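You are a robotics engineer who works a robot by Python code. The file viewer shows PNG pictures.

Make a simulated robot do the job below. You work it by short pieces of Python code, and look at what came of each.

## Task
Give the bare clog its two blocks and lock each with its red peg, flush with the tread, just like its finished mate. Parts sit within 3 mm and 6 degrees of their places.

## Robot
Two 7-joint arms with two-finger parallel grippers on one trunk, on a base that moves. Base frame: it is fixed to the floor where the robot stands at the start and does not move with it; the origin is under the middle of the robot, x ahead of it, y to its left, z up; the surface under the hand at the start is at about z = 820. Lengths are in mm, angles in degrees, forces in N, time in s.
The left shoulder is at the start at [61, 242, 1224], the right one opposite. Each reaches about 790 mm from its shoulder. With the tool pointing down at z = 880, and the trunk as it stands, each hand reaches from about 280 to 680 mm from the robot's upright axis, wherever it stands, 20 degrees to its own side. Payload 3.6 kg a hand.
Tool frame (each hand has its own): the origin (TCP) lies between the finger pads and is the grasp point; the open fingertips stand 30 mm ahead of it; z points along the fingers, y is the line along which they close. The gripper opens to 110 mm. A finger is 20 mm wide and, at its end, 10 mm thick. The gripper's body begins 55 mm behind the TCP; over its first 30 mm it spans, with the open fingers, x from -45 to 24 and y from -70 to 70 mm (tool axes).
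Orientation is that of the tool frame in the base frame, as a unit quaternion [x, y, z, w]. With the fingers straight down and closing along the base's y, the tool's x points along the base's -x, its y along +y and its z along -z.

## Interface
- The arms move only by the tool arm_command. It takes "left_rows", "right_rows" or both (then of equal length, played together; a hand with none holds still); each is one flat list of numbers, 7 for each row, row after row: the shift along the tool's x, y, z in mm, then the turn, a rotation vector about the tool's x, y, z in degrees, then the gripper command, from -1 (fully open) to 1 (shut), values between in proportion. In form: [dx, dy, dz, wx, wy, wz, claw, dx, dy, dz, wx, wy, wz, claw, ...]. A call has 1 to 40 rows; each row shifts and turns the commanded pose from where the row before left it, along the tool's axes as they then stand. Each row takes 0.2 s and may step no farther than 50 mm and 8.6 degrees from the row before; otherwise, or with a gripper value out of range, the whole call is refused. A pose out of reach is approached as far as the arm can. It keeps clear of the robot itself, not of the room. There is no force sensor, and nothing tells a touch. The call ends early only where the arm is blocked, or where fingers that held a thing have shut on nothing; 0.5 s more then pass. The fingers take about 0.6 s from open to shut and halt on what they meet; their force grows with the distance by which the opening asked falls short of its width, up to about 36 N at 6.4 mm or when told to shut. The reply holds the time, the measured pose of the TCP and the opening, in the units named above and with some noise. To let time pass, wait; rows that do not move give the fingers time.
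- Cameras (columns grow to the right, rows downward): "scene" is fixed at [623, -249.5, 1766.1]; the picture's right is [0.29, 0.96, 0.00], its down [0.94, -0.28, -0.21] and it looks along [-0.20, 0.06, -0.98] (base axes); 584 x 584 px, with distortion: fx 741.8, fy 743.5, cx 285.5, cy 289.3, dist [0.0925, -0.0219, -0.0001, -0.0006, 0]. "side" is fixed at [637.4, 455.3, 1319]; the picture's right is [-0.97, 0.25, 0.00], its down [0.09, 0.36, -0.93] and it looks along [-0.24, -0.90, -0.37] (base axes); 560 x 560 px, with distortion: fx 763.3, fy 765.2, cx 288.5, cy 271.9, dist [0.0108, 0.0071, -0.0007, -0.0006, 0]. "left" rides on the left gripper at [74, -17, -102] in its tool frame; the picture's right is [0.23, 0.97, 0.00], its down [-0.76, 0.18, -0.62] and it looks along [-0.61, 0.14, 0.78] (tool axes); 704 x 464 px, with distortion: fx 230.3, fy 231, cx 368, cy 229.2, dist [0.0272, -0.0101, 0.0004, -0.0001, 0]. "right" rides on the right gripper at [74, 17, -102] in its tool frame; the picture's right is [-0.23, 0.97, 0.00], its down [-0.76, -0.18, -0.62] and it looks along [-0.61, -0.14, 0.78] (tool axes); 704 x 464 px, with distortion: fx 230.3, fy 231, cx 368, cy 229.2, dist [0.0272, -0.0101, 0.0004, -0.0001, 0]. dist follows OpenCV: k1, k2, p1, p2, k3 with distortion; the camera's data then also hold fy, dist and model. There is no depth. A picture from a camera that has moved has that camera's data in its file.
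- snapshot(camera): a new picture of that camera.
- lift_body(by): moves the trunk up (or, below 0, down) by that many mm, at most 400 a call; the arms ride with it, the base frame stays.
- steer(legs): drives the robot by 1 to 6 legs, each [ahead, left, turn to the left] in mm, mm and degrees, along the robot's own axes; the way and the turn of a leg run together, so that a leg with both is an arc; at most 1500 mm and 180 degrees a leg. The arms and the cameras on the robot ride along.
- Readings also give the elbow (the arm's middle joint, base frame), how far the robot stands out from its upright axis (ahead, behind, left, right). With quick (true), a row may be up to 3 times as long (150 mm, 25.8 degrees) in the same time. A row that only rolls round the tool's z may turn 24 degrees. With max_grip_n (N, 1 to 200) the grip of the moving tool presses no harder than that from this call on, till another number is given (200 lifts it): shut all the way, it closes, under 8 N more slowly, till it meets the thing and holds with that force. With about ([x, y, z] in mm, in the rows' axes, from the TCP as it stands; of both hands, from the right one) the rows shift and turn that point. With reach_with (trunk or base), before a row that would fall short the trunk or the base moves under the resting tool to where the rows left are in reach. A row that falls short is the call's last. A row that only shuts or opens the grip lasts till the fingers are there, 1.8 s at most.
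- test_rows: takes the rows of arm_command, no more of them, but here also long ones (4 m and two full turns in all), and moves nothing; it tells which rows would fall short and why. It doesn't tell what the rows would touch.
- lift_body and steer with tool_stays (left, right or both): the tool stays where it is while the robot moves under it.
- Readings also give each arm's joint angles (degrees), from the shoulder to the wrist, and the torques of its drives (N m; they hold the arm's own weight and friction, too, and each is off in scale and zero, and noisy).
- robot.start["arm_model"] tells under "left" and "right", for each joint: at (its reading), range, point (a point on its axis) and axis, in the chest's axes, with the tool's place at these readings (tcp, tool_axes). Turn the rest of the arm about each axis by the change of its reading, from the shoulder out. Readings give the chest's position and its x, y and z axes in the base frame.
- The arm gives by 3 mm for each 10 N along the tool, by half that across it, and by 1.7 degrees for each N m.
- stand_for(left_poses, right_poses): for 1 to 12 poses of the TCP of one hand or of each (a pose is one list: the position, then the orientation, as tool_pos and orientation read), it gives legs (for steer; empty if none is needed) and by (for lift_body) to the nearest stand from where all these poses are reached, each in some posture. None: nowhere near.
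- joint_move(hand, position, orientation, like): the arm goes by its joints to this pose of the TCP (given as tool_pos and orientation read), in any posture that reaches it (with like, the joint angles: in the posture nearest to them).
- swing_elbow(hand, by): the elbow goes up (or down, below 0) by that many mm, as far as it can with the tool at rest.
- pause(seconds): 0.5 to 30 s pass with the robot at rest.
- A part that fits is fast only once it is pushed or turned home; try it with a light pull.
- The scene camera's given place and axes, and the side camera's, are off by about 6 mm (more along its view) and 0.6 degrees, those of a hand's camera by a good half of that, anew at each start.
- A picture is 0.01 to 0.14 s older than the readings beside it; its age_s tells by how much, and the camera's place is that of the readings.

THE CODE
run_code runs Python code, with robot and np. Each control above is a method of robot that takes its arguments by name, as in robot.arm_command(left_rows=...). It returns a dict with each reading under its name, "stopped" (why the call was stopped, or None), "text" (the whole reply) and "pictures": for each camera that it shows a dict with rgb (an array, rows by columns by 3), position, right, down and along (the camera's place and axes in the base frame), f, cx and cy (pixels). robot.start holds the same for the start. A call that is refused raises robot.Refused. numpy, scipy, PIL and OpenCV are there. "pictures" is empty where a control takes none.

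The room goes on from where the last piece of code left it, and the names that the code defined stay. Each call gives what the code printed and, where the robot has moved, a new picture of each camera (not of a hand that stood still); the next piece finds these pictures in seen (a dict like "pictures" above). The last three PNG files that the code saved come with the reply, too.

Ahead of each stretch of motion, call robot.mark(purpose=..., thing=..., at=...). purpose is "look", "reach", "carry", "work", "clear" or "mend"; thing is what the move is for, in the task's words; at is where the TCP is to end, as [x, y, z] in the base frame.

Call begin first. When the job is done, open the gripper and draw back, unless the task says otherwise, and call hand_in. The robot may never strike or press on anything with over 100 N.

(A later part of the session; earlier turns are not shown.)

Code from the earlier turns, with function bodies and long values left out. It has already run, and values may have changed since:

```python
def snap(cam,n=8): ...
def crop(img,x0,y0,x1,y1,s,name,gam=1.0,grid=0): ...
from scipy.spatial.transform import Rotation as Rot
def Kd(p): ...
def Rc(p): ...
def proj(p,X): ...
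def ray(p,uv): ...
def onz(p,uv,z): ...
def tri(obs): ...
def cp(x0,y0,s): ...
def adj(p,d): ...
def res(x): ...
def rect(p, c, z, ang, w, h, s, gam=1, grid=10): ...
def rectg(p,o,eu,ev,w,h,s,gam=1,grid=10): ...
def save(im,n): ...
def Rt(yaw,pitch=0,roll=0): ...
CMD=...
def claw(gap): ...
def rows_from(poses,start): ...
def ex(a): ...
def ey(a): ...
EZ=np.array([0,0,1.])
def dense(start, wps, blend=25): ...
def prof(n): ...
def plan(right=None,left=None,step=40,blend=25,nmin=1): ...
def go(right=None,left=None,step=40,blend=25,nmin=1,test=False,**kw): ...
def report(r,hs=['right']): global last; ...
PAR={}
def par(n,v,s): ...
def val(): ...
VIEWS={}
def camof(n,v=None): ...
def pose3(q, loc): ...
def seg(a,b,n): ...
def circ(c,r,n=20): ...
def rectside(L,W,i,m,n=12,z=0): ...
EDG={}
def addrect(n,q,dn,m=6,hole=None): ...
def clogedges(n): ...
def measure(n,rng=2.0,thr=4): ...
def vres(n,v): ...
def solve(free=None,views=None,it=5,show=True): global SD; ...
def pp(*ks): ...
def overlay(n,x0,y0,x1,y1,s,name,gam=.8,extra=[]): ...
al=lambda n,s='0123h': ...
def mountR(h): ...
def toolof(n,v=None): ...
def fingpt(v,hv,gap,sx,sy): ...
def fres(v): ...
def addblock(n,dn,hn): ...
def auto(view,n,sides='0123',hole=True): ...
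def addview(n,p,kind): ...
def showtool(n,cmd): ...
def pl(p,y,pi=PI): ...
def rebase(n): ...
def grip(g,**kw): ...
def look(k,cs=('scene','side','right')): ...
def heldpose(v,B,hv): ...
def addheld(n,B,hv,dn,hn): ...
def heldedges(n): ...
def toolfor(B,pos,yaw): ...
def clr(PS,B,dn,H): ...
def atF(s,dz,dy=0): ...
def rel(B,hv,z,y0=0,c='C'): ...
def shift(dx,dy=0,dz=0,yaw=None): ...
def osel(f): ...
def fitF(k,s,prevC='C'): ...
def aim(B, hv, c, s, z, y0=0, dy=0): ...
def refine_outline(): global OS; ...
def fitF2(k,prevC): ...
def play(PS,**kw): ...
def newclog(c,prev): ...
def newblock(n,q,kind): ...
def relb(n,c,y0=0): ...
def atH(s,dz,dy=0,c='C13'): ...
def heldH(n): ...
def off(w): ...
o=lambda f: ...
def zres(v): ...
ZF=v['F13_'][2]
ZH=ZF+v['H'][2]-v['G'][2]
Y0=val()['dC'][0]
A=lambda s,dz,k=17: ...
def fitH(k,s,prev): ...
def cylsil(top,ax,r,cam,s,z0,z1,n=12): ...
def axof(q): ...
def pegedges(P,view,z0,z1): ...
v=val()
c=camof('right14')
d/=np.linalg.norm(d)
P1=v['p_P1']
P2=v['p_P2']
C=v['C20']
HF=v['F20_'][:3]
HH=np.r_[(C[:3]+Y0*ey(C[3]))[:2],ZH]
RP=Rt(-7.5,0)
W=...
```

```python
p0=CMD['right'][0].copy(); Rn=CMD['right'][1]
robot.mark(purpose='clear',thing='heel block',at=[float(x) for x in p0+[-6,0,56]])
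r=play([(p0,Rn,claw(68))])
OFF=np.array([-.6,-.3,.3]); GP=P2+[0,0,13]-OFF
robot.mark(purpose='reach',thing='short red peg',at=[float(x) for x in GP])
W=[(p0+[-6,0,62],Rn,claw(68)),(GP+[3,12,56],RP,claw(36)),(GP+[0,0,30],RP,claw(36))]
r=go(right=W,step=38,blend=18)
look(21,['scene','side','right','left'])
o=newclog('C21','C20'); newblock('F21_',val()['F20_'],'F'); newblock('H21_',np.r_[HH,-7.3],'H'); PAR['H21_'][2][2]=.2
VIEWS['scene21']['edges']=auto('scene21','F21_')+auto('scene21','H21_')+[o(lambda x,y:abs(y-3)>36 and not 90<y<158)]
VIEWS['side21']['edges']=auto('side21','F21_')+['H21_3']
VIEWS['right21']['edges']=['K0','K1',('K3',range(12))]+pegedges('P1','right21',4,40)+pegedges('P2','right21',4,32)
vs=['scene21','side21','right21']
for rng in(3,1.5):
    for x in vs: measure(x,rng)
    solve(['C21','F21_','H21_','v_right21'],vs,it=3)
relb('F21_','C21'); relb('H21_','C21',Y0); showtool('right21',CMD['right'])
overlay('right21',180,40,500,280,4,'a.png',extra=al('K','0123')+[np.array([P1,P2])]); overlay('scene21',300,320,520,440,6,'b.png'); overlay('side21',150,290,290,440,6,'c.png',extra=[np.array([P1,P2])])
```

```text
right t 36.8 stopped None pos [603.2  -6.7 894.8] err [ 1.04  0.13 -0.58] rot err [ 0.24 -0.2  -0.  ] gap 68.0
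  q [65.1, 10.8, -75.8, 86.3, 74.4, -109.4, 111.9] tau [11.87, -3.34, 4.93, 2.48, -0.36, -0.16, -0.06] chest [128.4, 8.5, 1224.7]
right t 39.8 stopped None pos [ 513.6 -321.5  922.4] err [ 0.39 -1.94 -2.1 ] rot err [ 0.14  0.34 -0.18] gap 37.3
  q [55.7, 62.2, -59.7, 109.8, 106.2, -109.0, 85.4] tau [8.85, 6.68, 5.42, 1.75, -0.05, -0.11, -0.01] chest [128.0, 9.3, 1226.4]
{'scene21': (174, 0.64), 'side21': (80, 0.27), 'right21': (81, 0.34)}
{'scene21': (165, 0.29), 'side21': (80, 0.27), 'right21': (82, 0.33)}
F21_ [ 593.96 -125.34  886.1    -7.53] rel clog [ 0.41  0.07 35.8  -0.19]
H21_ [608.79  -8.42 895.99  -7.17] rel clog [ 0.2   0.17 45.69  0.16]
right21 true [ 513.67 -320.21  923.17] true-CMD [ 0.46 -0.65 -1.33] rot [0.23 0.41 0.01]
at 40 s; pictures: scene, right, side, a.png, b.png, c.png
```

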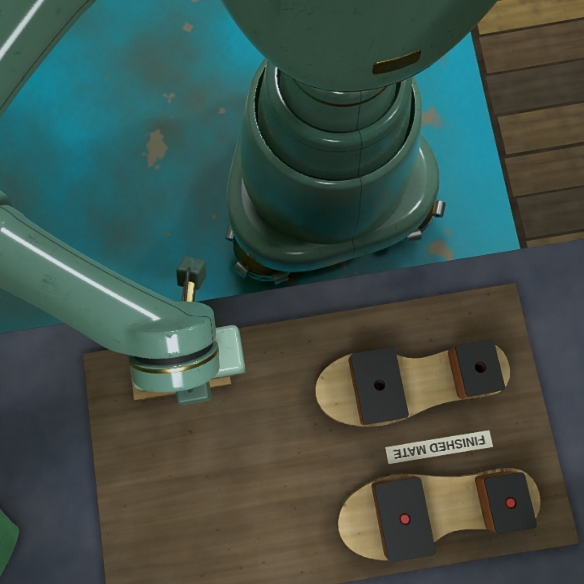

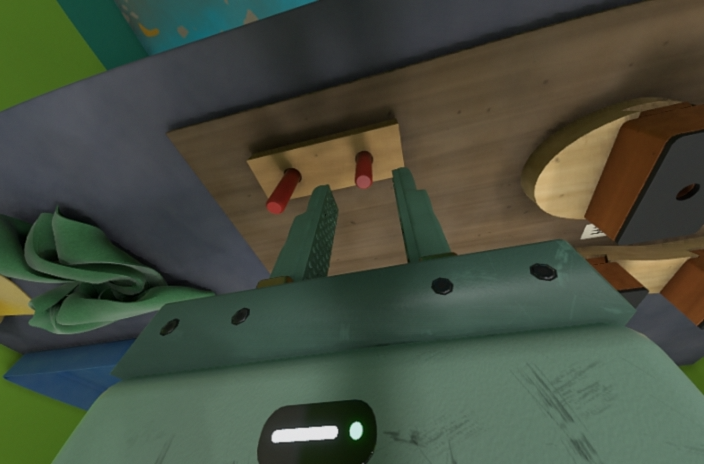

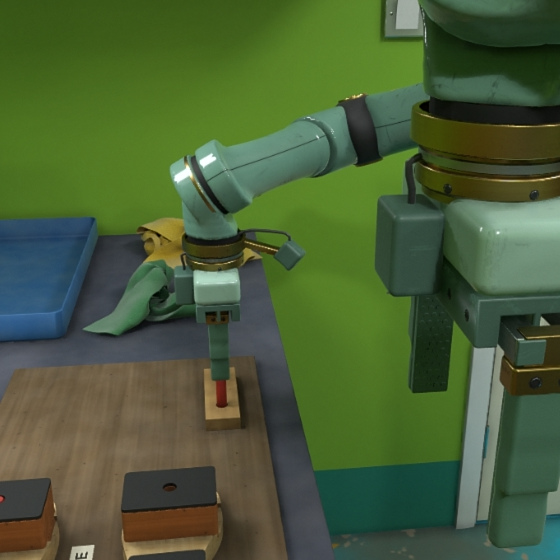

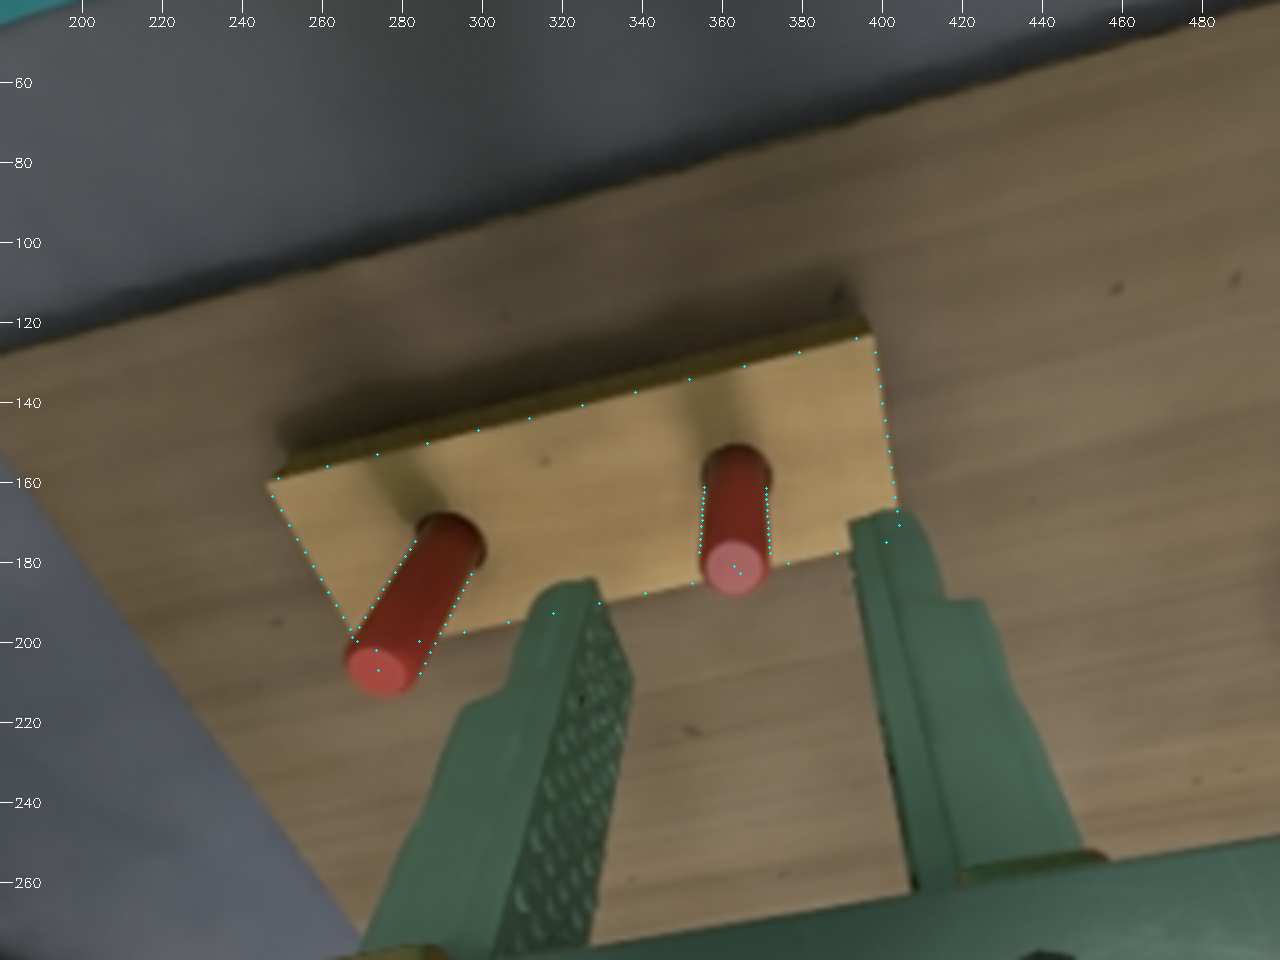

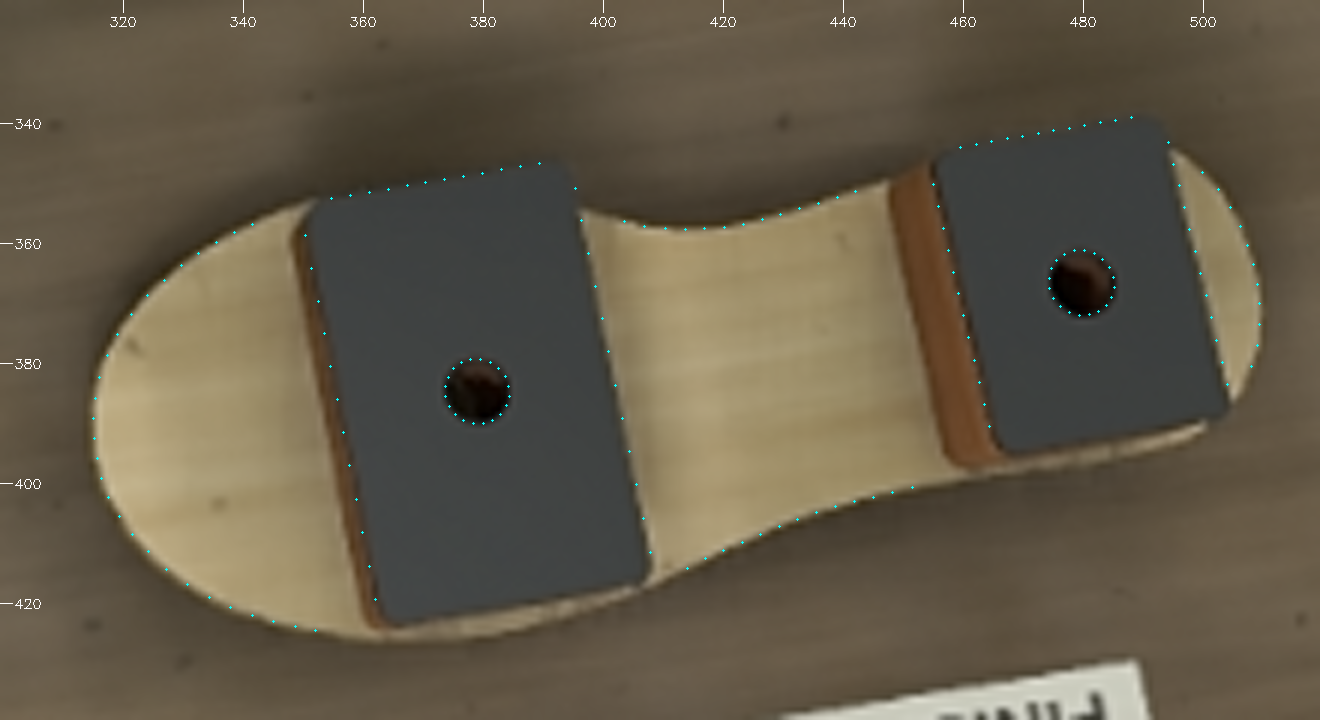

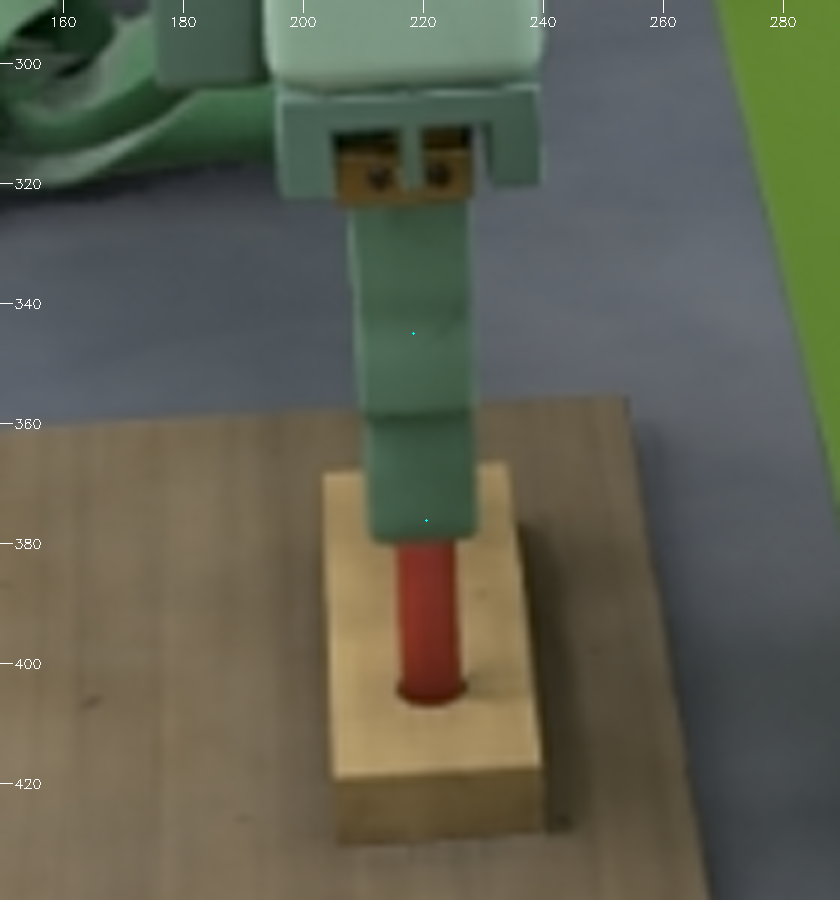

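```python
rebase('right21'); GP=P2+[0,0,14]
r=go(right=[(GP,RP,claw(36))],step=13,nmin=3)
look(22,['right'])
VIEWS['right22']['edges']=['K0','K3',('K1',range(8))]+pegedges('P1','right22',4,40)+pegedges('P2','right22',4,32)
for rng in(3,1.5): measure('right22',rng); solve(['v_right22'],['right22'],it=3)
showtool('right22',CMD['right']); rr=vres('right22',val())
if len(rr)>70 and np.sqrt(np.mean(rr**2))<.6 and np.linalg.norm(toolof('right22')[0]-GP)<2:
    r=grip(1); look(23,['right','side'])
    overlay('right23',240,80,460,260,5,'a.png',extra=al('K','0123')+[np.array([P1,P2])]+VIEWS['right22']['edges'][3:])
```

```text
right t 40.8 stopped None pos [ 512.5 -320.4  896.8] err [-0.11 -0.54  1.  ] rot err [-0.12 -0.11 -0.18] gap 37.3
  q [52.3, 61.2, -60.0, 108.3, 100.9, -104.9, 83.0] tau [8.21, 7.62, 5.53, 2.16, -0.09, -0.01, -0.04] chest [128.1, 9.4, 1226.4]
{'right22': (77, 0.37)}
{'right22': (78, 0.35)}
right22 true [ 512.78 -319.99  896.37] true-CMD [ 0.17 -0.13  0.58] rot [-0.18 -0.09 -0.06]
right t 41.4 stopped None pos [ 512.4 -320.2  897.1] err [-0.21 -0.34  1.3 ] rot err [-0.12 -0.11 -0.18] gap 10.7
  q [52.3, 61.2, -60.0, 108.4, 100.9, -104.9, 83.1] tau [8.15, 7.49, 5.49, 2.01, -0.13, 0.01, -0.08] chest [128.0, 9.4, 1226.4]
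at 41 s; pictures: scene, right, side, a.png
```

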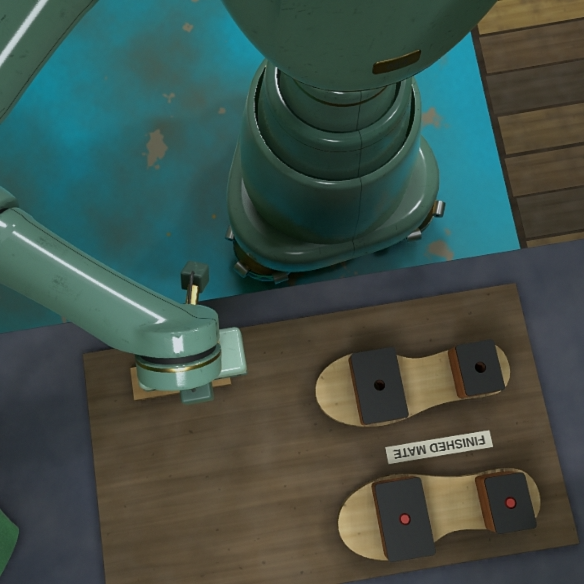

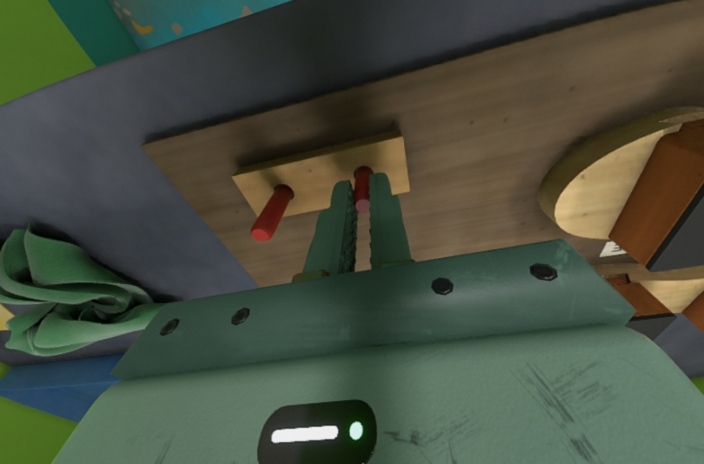

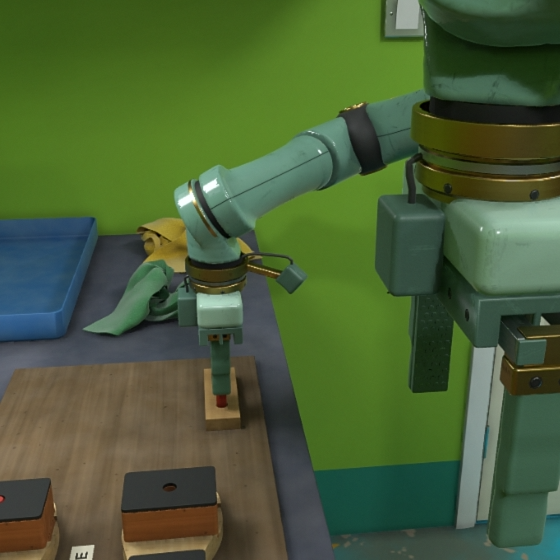

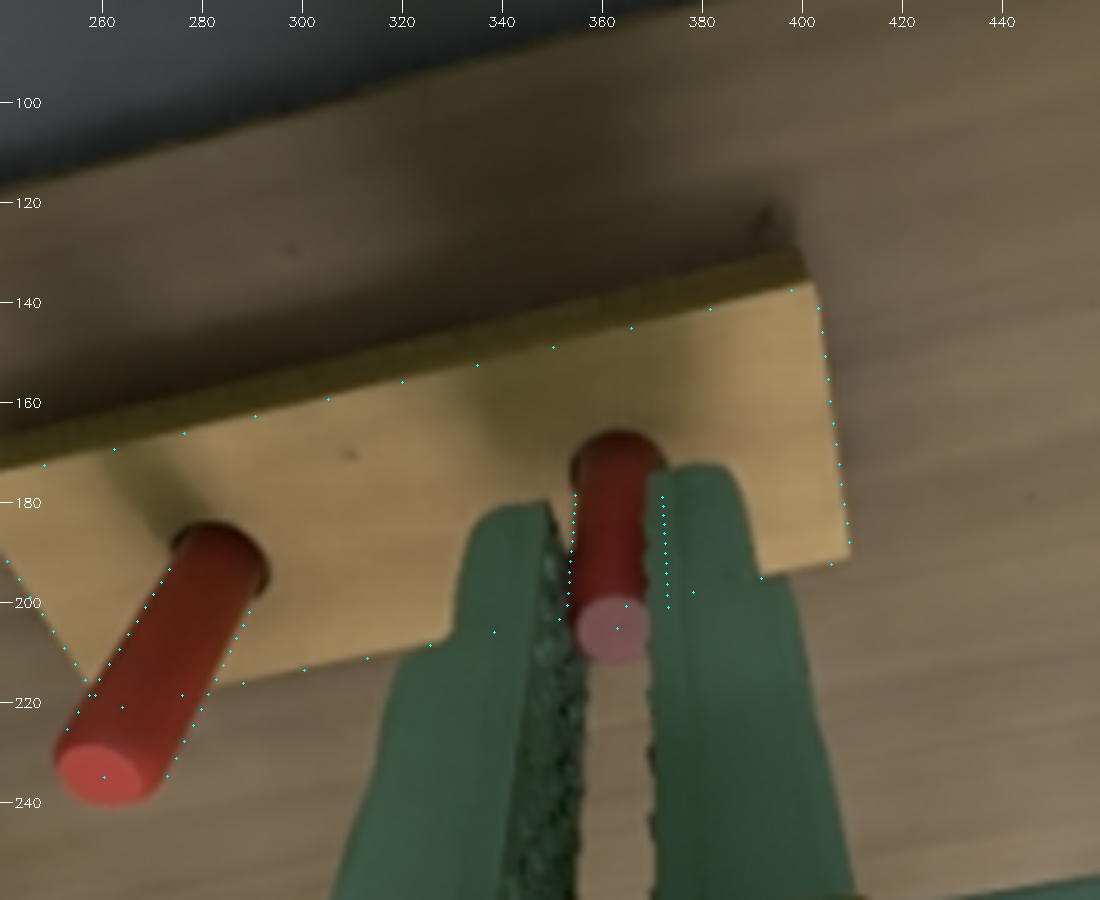

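```python
HF=val()['F21_'][:3].copy(); HH=val()['H21_'][:3].copy()
OFF=np.array([-.6,0,1.2])
robot.mark(purpose='carry',thing='short red peg',at=[float(x) for x in HF+[0,0,32]])
p0=CMD['right'][0].copy()
W=[(p0+[0,0,62],RP,1),(HF+[-2,-5,92]-OFF,RP,1),(HF+[0,0,76]-OFF,RP,1)]
for q in plan(right=W,step=32,blend=22)['right']: print(q[0])
r=go(right=W,step=32,blend=22)
look(24,['scene','side','right','left'])
pT,RT=toolof('right22'); print(RT.T@(P2-pT),RT.T@EZ)
def pegpts(hv,top,L):
    p,R=toolof(hv); return np.vstack([p+(circ(top+[0,0,z],r,16))@R.T for z,r in((0,4.5),(L-2,6),(L,4.5))])
X=pegpts('right24',RT.T@(P2-pT),54)
overlay('right24',270,90,460,260,6,'a.png',extra=al('F21_')+[X]); overlay('side24',110,400,230,530,8,'b.png',extra=al('F21_')+[X]); overlay('left24',100,100,260,220,7,'c.png',extra=al('F21_')+[X])
```

```text
[ 512.61 -319.86  908.21]
[ 512.61 -319.86  933.03]
[ 516.12 -311.53  955.82]
[ 527.04 -285.65  961.24]
[ 539.05 -257.18  964.11]
[ 551.06 -228.72  966.98]
[ 563.06 -200.25  969.85]
[ 575.07 -171.78  972.72]
[ 587.08 -143.32  975.59]
[ 593.45 -128.11  969.7 ]
[ 594.56 -125.34  960.9 ]
right t 44.0 stopped None pos [ 593.6 -126.8  962.5] err [-0.96 -1.46  1.6 ] rot err [-0.11  0.01 -0.07] gap 10.7
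  q [72.6, 27.5, -68.8, 90.5, 111.2, -123.1, 107.7] tau [12.16, 1.28, 5.36, 2.17, -0.14, 0.0, -0.02] chest [127.8, 8.7, 1227.2]
[ 0.22  0.15 14.58] [-0. -0. -1.]
at 44 s; pictures: scene, right, side, a.png, b.png, c.png
```

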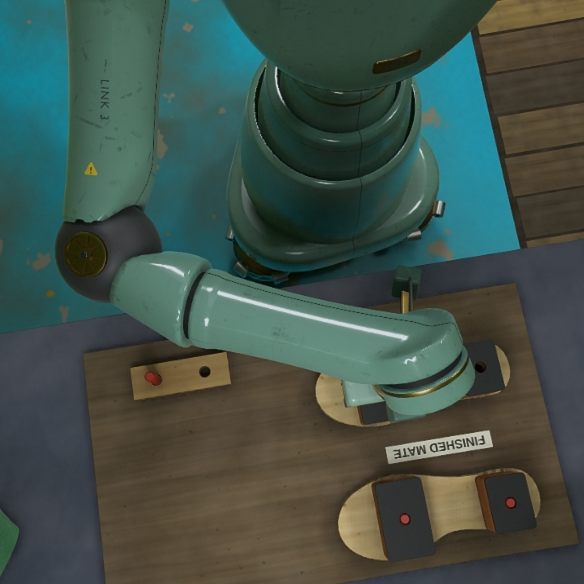

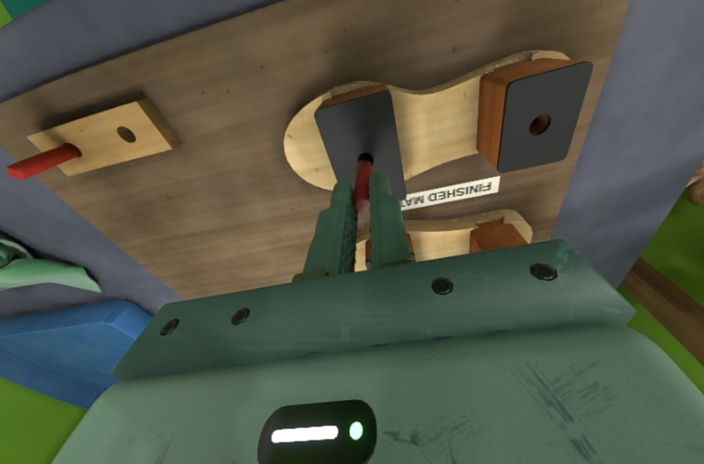

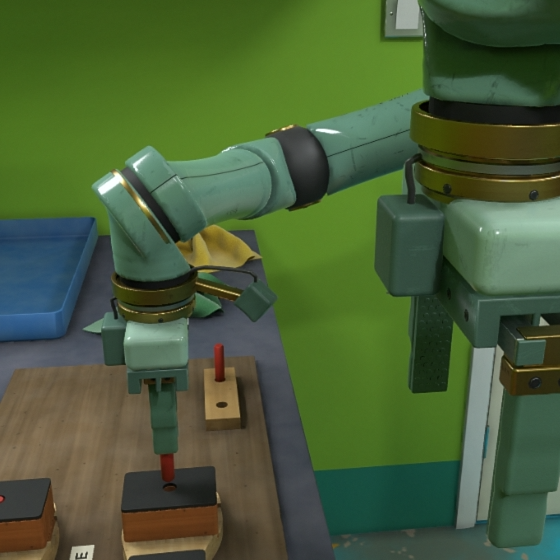

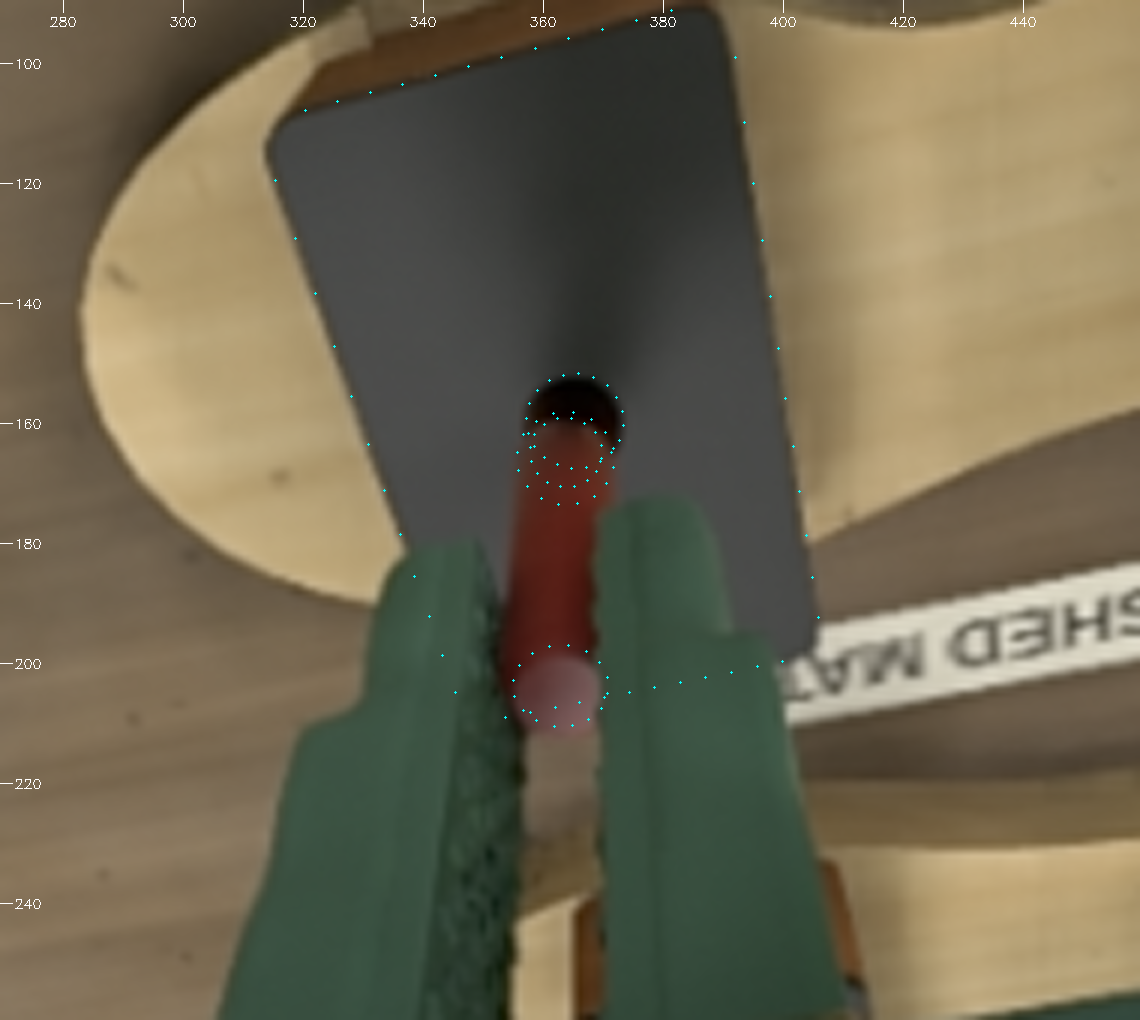

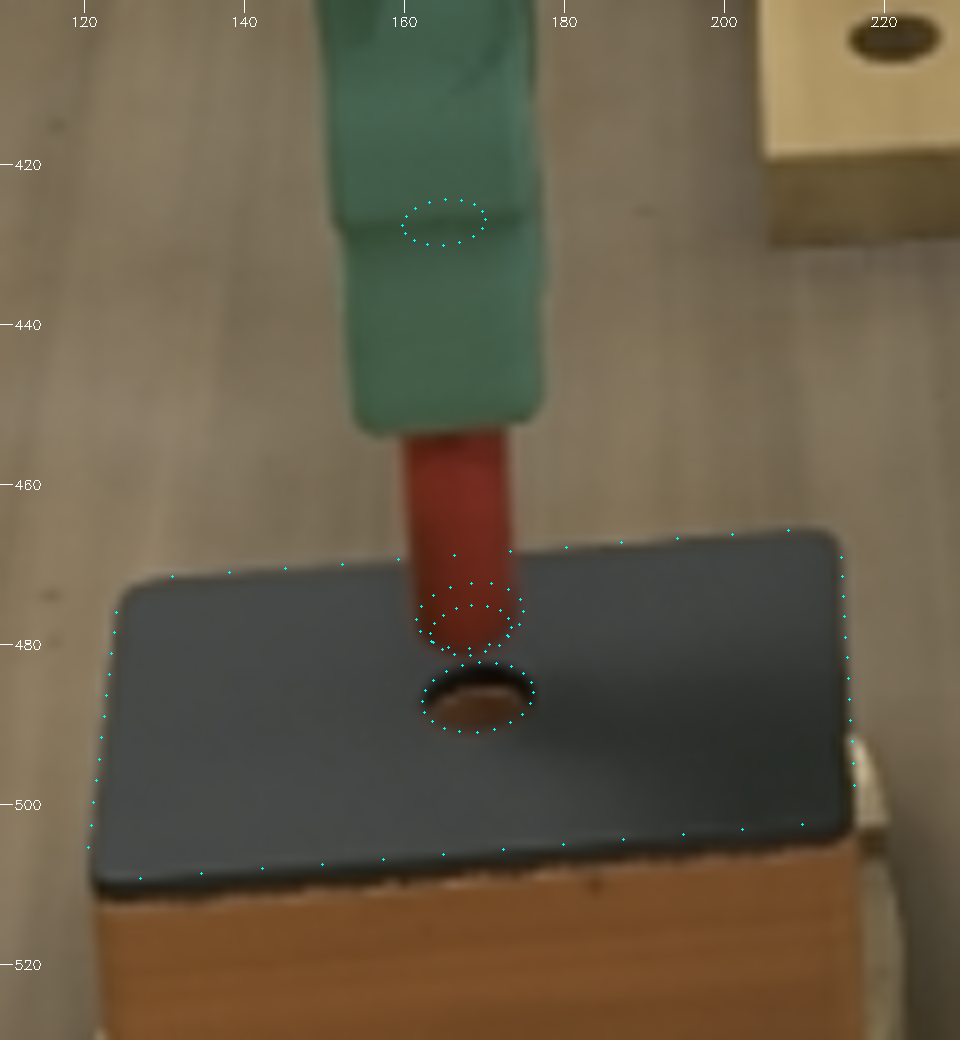

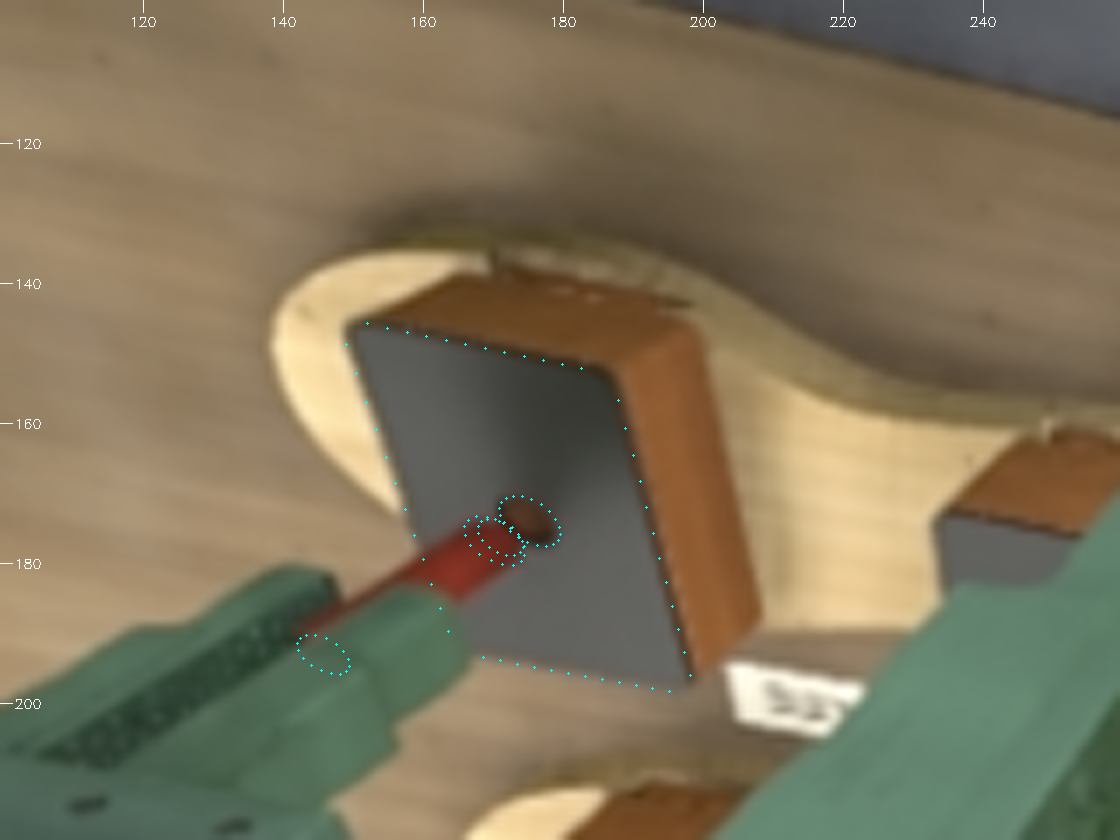

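```python
def pegpose(v,Q,hv):
    p,R=toolof(hv,v); q=v[Q]; return p+R@q[:3],-R@axof(q[3:])
def heldpeg(Q,hv,view,za,zb):
    out=[]
    for s,sn,z in((1,'a',za),(-1,'b',zb)):
        if z: EDG[Q+view+sn]=lambda v,s=s,z=z: cylsil(*pegpose(v,Q,hv),v['rpeg'][0],camof(view,v)['position'],s,*z); out.append(Q+view+sn)
    return out
def pegtop(Q,hv):
    EDG[Q+hv+'h']=lambda v: circ(pegpose(v,Q,hv)[0],4.5); return Q+hv+'h'
def pegrel(Q,hv,L,hole):
    t,ax=pegpose(val(),Q,hv); tip=t-L*ax; print('tip - hole',tip-hole,'lean',np.degrees(ax[:2])); return tip-hole,ax
u=RT.T@EZ; par('Q2',np.r_[RT.T@(P2-pT),np.degrees(u[:2]/u[2])],[.6,.3,.5,1,.3]); PAR['Q2'][1][[1,4]]=0
VIEWS['right24']['edges']=['F21_t0','F21_1',('F21_3',range(7)),('F21_h',range(6,15))]+auto('right24','H21_')+['K0','K2']+heldpeg('Q2','right24','right24',(42,51),(42,51))+[(pegtop('Q2','right24'),range(7,17))]
VIEWS['side24']['edges']=heldpeg('Q2','right24','side24',(30,50),(30,50))+['F21_h','F21_0','F21_2']
VIEWS['left24']['edges']=['F21_t0','F21_t1','F21_b1',('F21_3',range(7)),'H21_t0']+heldpeg('Q2','right24','left24',(40,51),(40,51))
vs=['right24','side24','left24']
for rng in(2,1.5):
    for x in vs: measure(x,rng)
    solve(['Q2','v_right24','v_left24'],vs,it=3)
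pp('Q2'); showtool('right24',CMD['right']); d,ax=pegrel('Q2','right24',54,HF)
a=overlay('right24',335,140,395,220,10,None); b=overlay('side24',140,430,200,510,10,None); save(np.hstack([a,b]),'a.png')
```

```text
{'right24': (162, 0.41), 'side24': (68, 0.34), 'left24': (74, 0.7)}
{'right24': (166, 0.44), 'side24': (68, 0.35), 'left24': (71, 0.62)}
Q2 [-0.66 -0.   14.1   0.24 -0.05] +- [0.23 0.12 0.39 0.36 0.17]
right24 true [ 594.21 -126.36  961.78] true-CMD [-0.35 -1.02  0.88] rot [-0.22  0.07 -0.2 ]
tip - hole [ 0.61 -1.38  7.58] lean [0.31 0.23]
at 44 s; pictures: a.png
```

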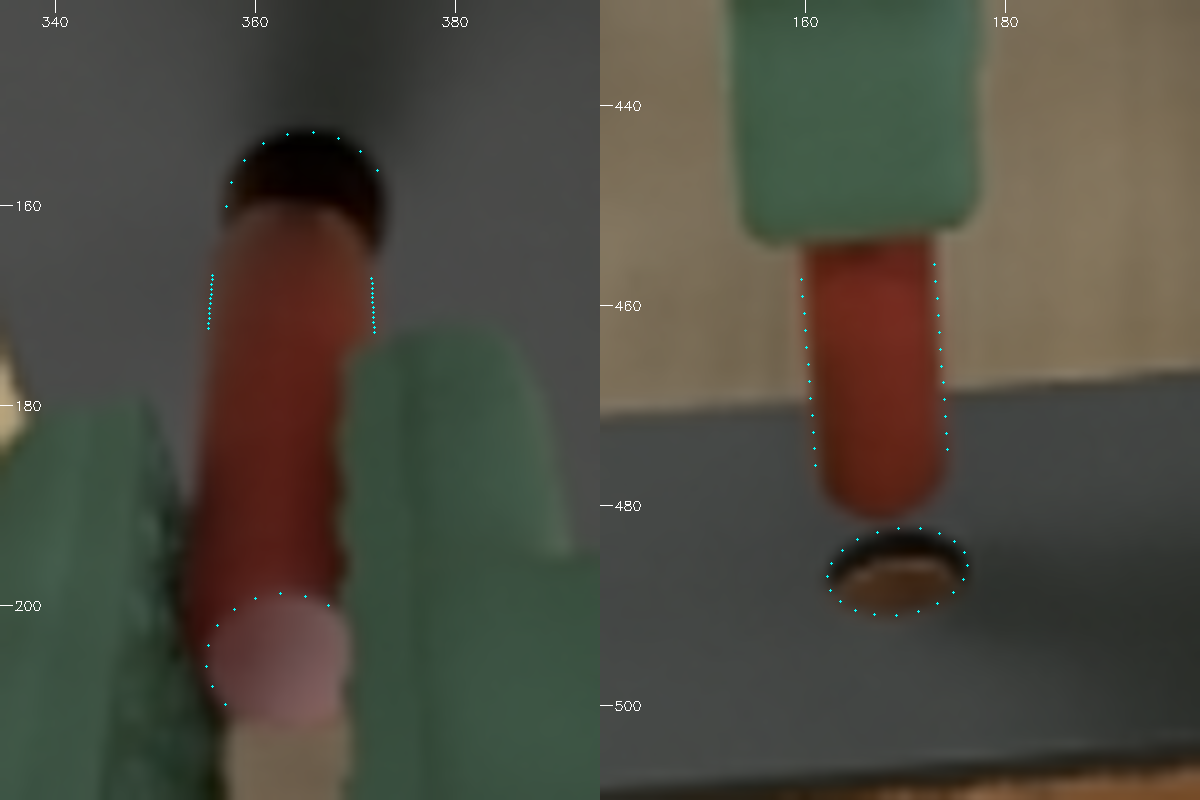

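```python
def pegaim(Q,hv,L,hole,h):
    t,ax=pegpose(val(),Q,hv); tip=t-L*ax; dR=Rot.from_rotvec(np.cross(ax,EZ)); p,R=toolof(hv)
    pn=hole+h*EZ+dR.apply(p-tip); return (CMD['right'][0]+pn-p,dR*CMD['right'][1],1)
def fitQ2(k,h):
    look(k,['side','right']); k=str(k); hv='right'+k
    VIEWS[hv]['edges']=['F21_t0','F21_1',('F21_3',range(7))]+auto(hv,'H21_')+['K0','K2']
    VIEWS['side'+k]['edges']=heldpeg('Q2',hv,'side'+k,(30,50),(30,50))
    vs=[hv,'side'+k]
    for rng in(2,1.5):
        for x in vs: measure(x,rng)
        solve(['v_'+hv],vs,it=3)
    showtool(hv,CMD['right']); out=pegrel('Q2',hv,54,HF)
    a=overlay(hv,335,140,395,220,10,None); b=overlay('side'+k,140,430,200,510,10,None); save(np.hstack([a,b]),'a.png'); return out
r=play([pegaim('Q2','right24',54,HF,h) for h in(4.5,2.5,1.5)])
d,ax=fitQ2(25,1.5)
```

```text
right t 45.0 stopped None pos [ 593.6 -125.5  955.1] err [ 0.01 -1.26  0.29] rot err [-0.05 -0.39 -0.07] gap 10.7
  q [71.4, 27.5, -68.5, 91.0, 109.3, -121.8, 107.0] tau [12.21, 1.14, 5.36, 2.25, -0.09, -0.02, -0.06] chest [127.8, 8.9, 1227.2]
{'right25': (122, 0.44), 'side25': (24, 0.59)}
{'right25': (123, 0.45), 'side25': (24, 0.53)}
right25 true [ 593.09 -124.38  955.45] true-CMD [-0.5  -0.14  0.64] rot [-0.01 -0.31 -0.18]
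tip - hole [0.29 1.12 1.27] lean [-0.38 -0.2 ]
at 45 s; pictures: scene, right, side, a.png
```

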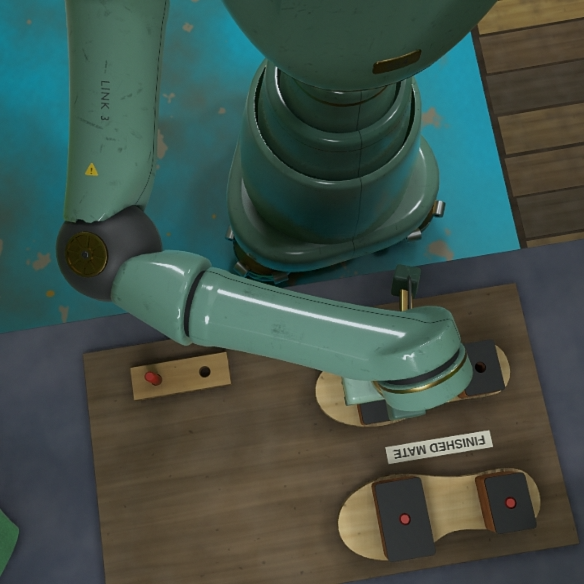

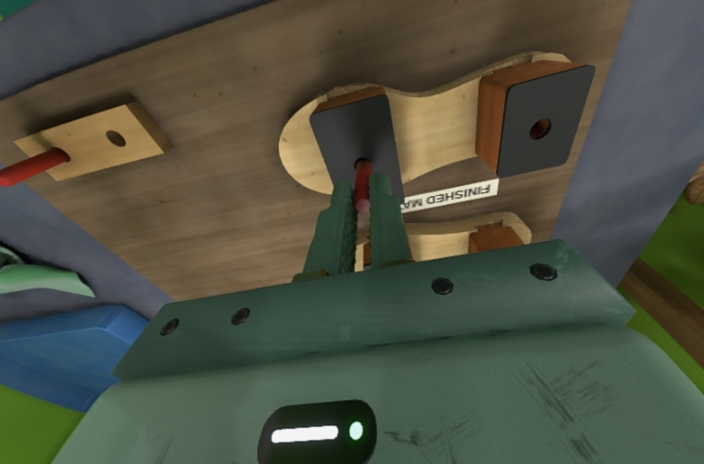

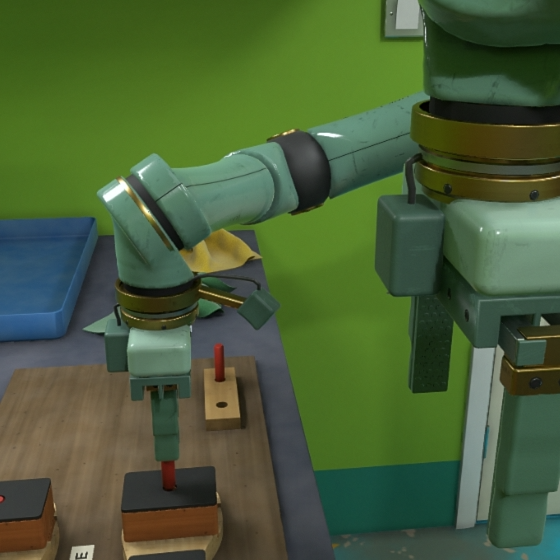

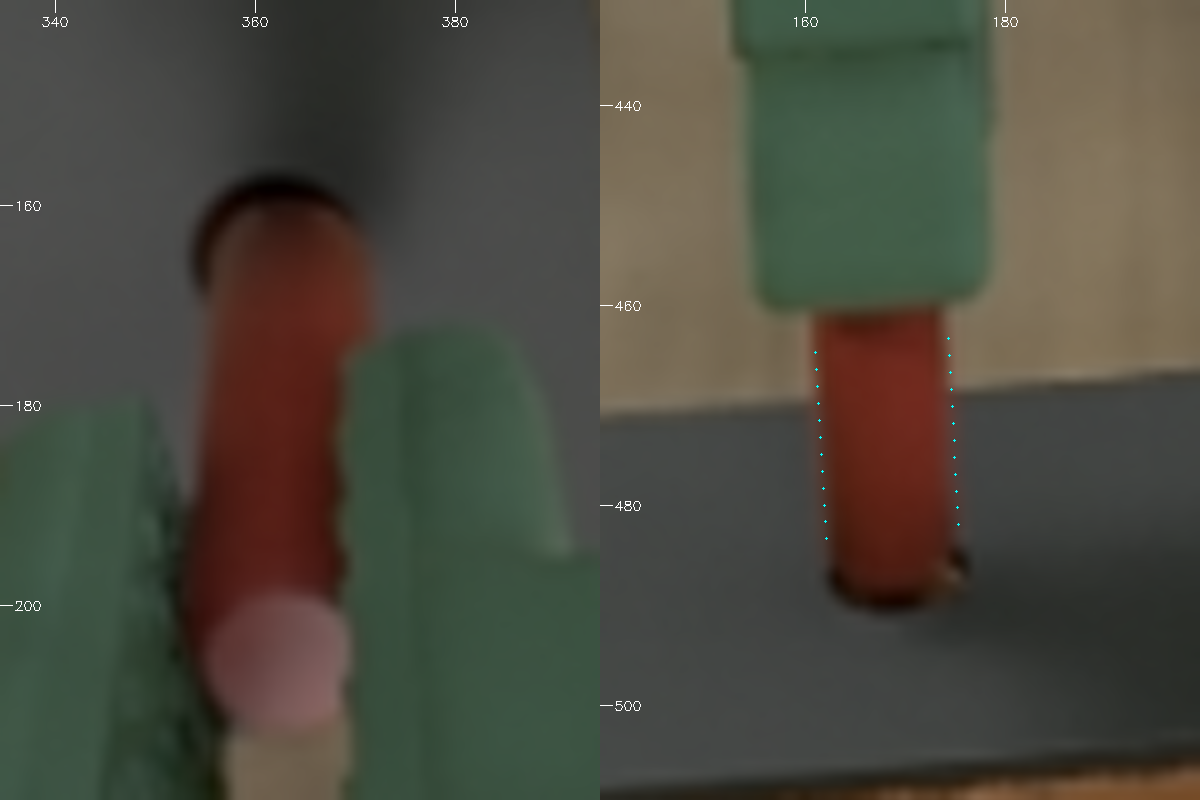

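```python
p0=CMD['right'][0].copy(); Rn=CMD['right'][1]
r=play([(p0+[-.5,-.9,-z],Rn,1) for z in(1,3,6,9)])
def fitQ2(k,h):
    look(k,['side','right']); k=str(k); hv='right'+k; f='F'+k+'_'
    newblock(f,val()['F21_'],'F'); PAR[f][2][2]=.1
    VIEWS[hv]['edges']=[f+'t0',(f+'1',range(9)),(f+'3',range(7)),'K0','K2','K1',('Bd0',range(30)),'Bd1']
    VIEWS['side'+k]['edges']=heldpeg('Q2',hv,'side'+k,(28,50+h),(28,50+h))*(h>-15)+[f+'0',f+'2',(f+'t1',[0,1,2,9,10,11])]
    vs=[hv,'side'+k]
    for rng in(2.5,1.5):
        for x in vs: measure(x,rng)
        solve(['v_'+hv,f],vs,it=3)
    showtool(hv,CMD['right']); print('block moved',val()[f]-val()['F21_']); out=pegrel('Q2',hv,54,val()[f][:3])
    a=overlay(hv,335,140,395,220,10,None,extra=[pegtop('Q2',hv)]); b=overlay('side'+k,140,430,200,510,10,None); save(np.hstack([a,b]),'a.png'); return out
d,ax=fitQ2(26,-8)
```

```text
right t 46.1 stopped None pos [ 592.3 -126.8  947.1] err [-0.79 -1.66  1.29] rot err [-0.05 -0.39 -0.07] gap 10.7
  q [70.4, 27.5, -68.4, 90.5, 107.7, -120.9, 105.9] tau [11.98, 0.44, 5.4, 2.33, -0.15, 0.04, 0.0] chest [127.8, 8.8, 1227.2]
{'right26': (101, 0.37), 'side26': (54, 0.39)}
{'right26': (98, 0.26), 'side26': (54, 0.38)}
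right26 true [ 593.48 -125.96  947.71] true-CMD [ 0.39 -0.82  1.89] rot [-0.06 -0.35 -0.21]
block moved [ 0.31 -0.14 -0.01  0.08]
tip - hole [ 0.42 -0.38 -6.47] lean [-0.42 -0.16]
at 46 s; pictures: scene, right, side, a.png
```

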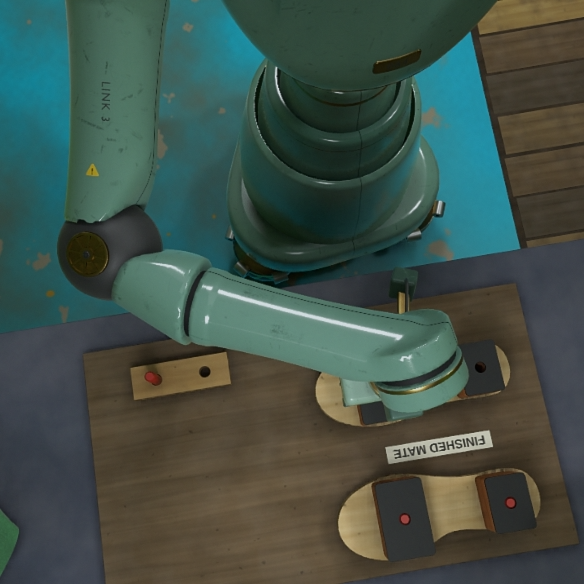

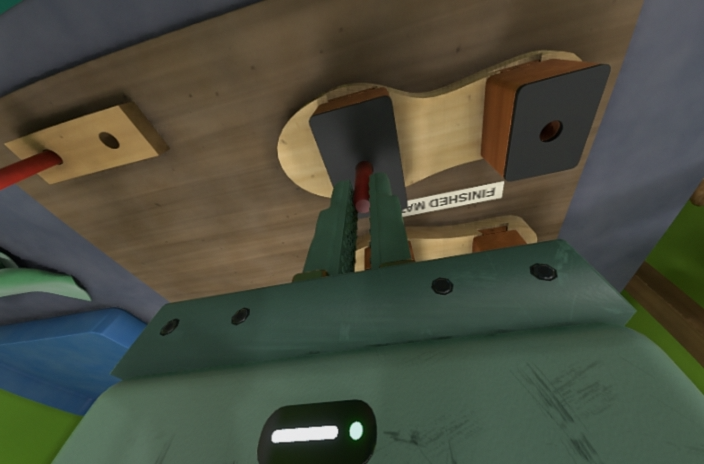

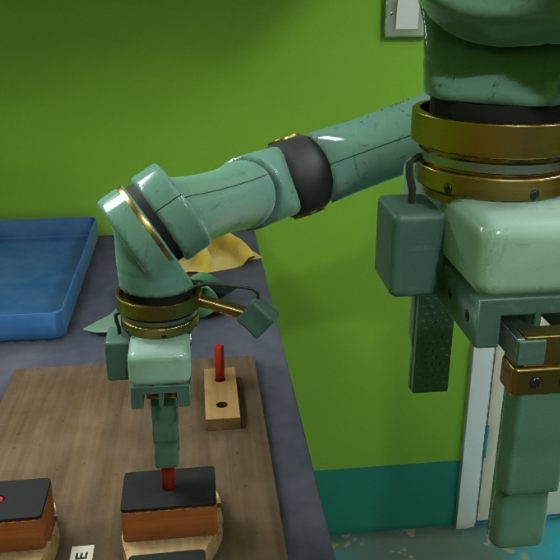

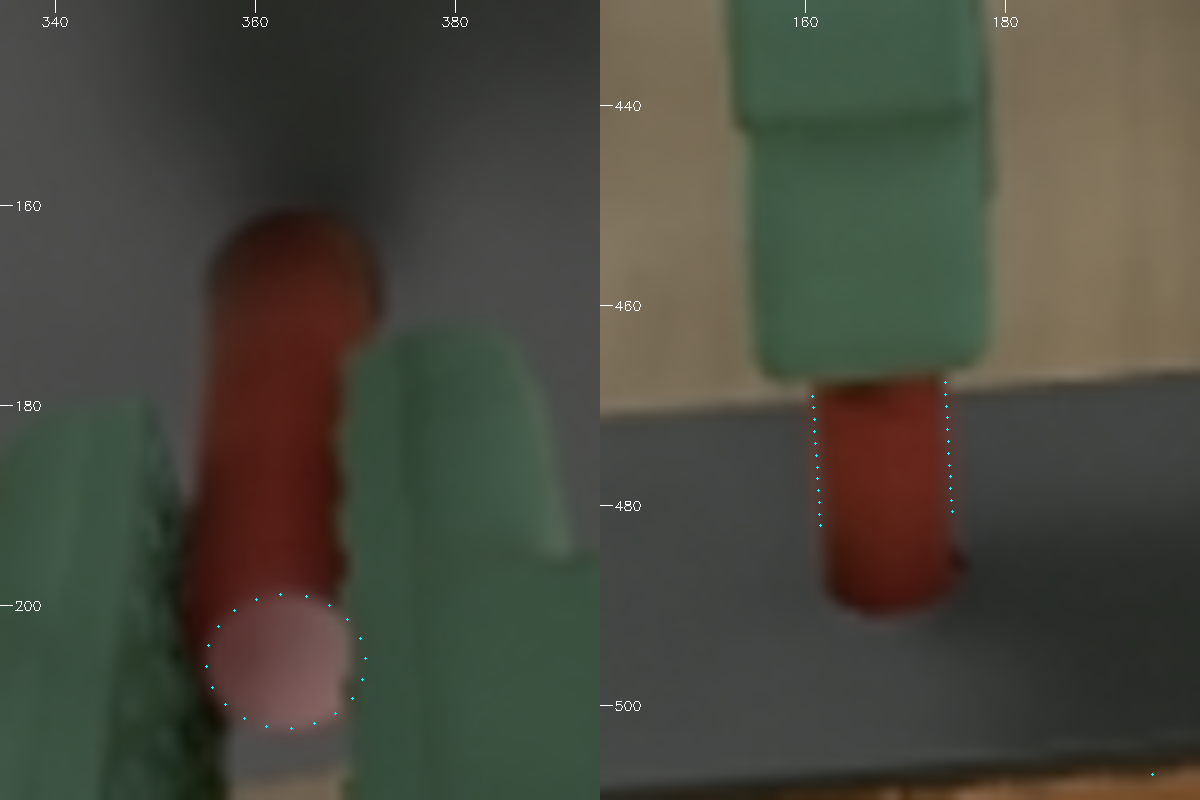

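```python
p0=CMD['right'][0].copy(); Rn=CMD['right'][1]
r=go(right=[(p0+[-.7,.4,-6],Rn,1),(p0+[-1.0,.5,-28.3],Rn,1)],step=7,blend=0)
d,ax=fitQ2(27,-35)
```

```text
right t 47.7 stopped None pos [ 592.8 -126.3  918.4] err [ 0.71 -1.66  0.89] rot err [-0.05 -0.39 -0.07] gap 10.7
  q [67.0, 26.8, -68.4, 89.0, 102.6, -117.5, 102.9] tau [12.04, 0.42, 5.06, 2.53, -0.06, 0.02, -0.02] chest [127.8, 8.8, 1227.2]
{'right27': (64, 0.46), 'side27': (30, 0.25)}
{'right27': (71, 0.31), 'side27': (30, 0.23)}
right27 true [ 591.51 -124.72  918.85] true-CMD [-0.58 -0.08  1.34] rot [-0.06 -0.54 -0.12]
block moved [-0.85  0.26 -0.01  0.29]
tip - hole [ -0.16   0.46 -35.33] lean [-0.61 -0.16]
at 48 s; pictures: scene, right, side, a.png
```

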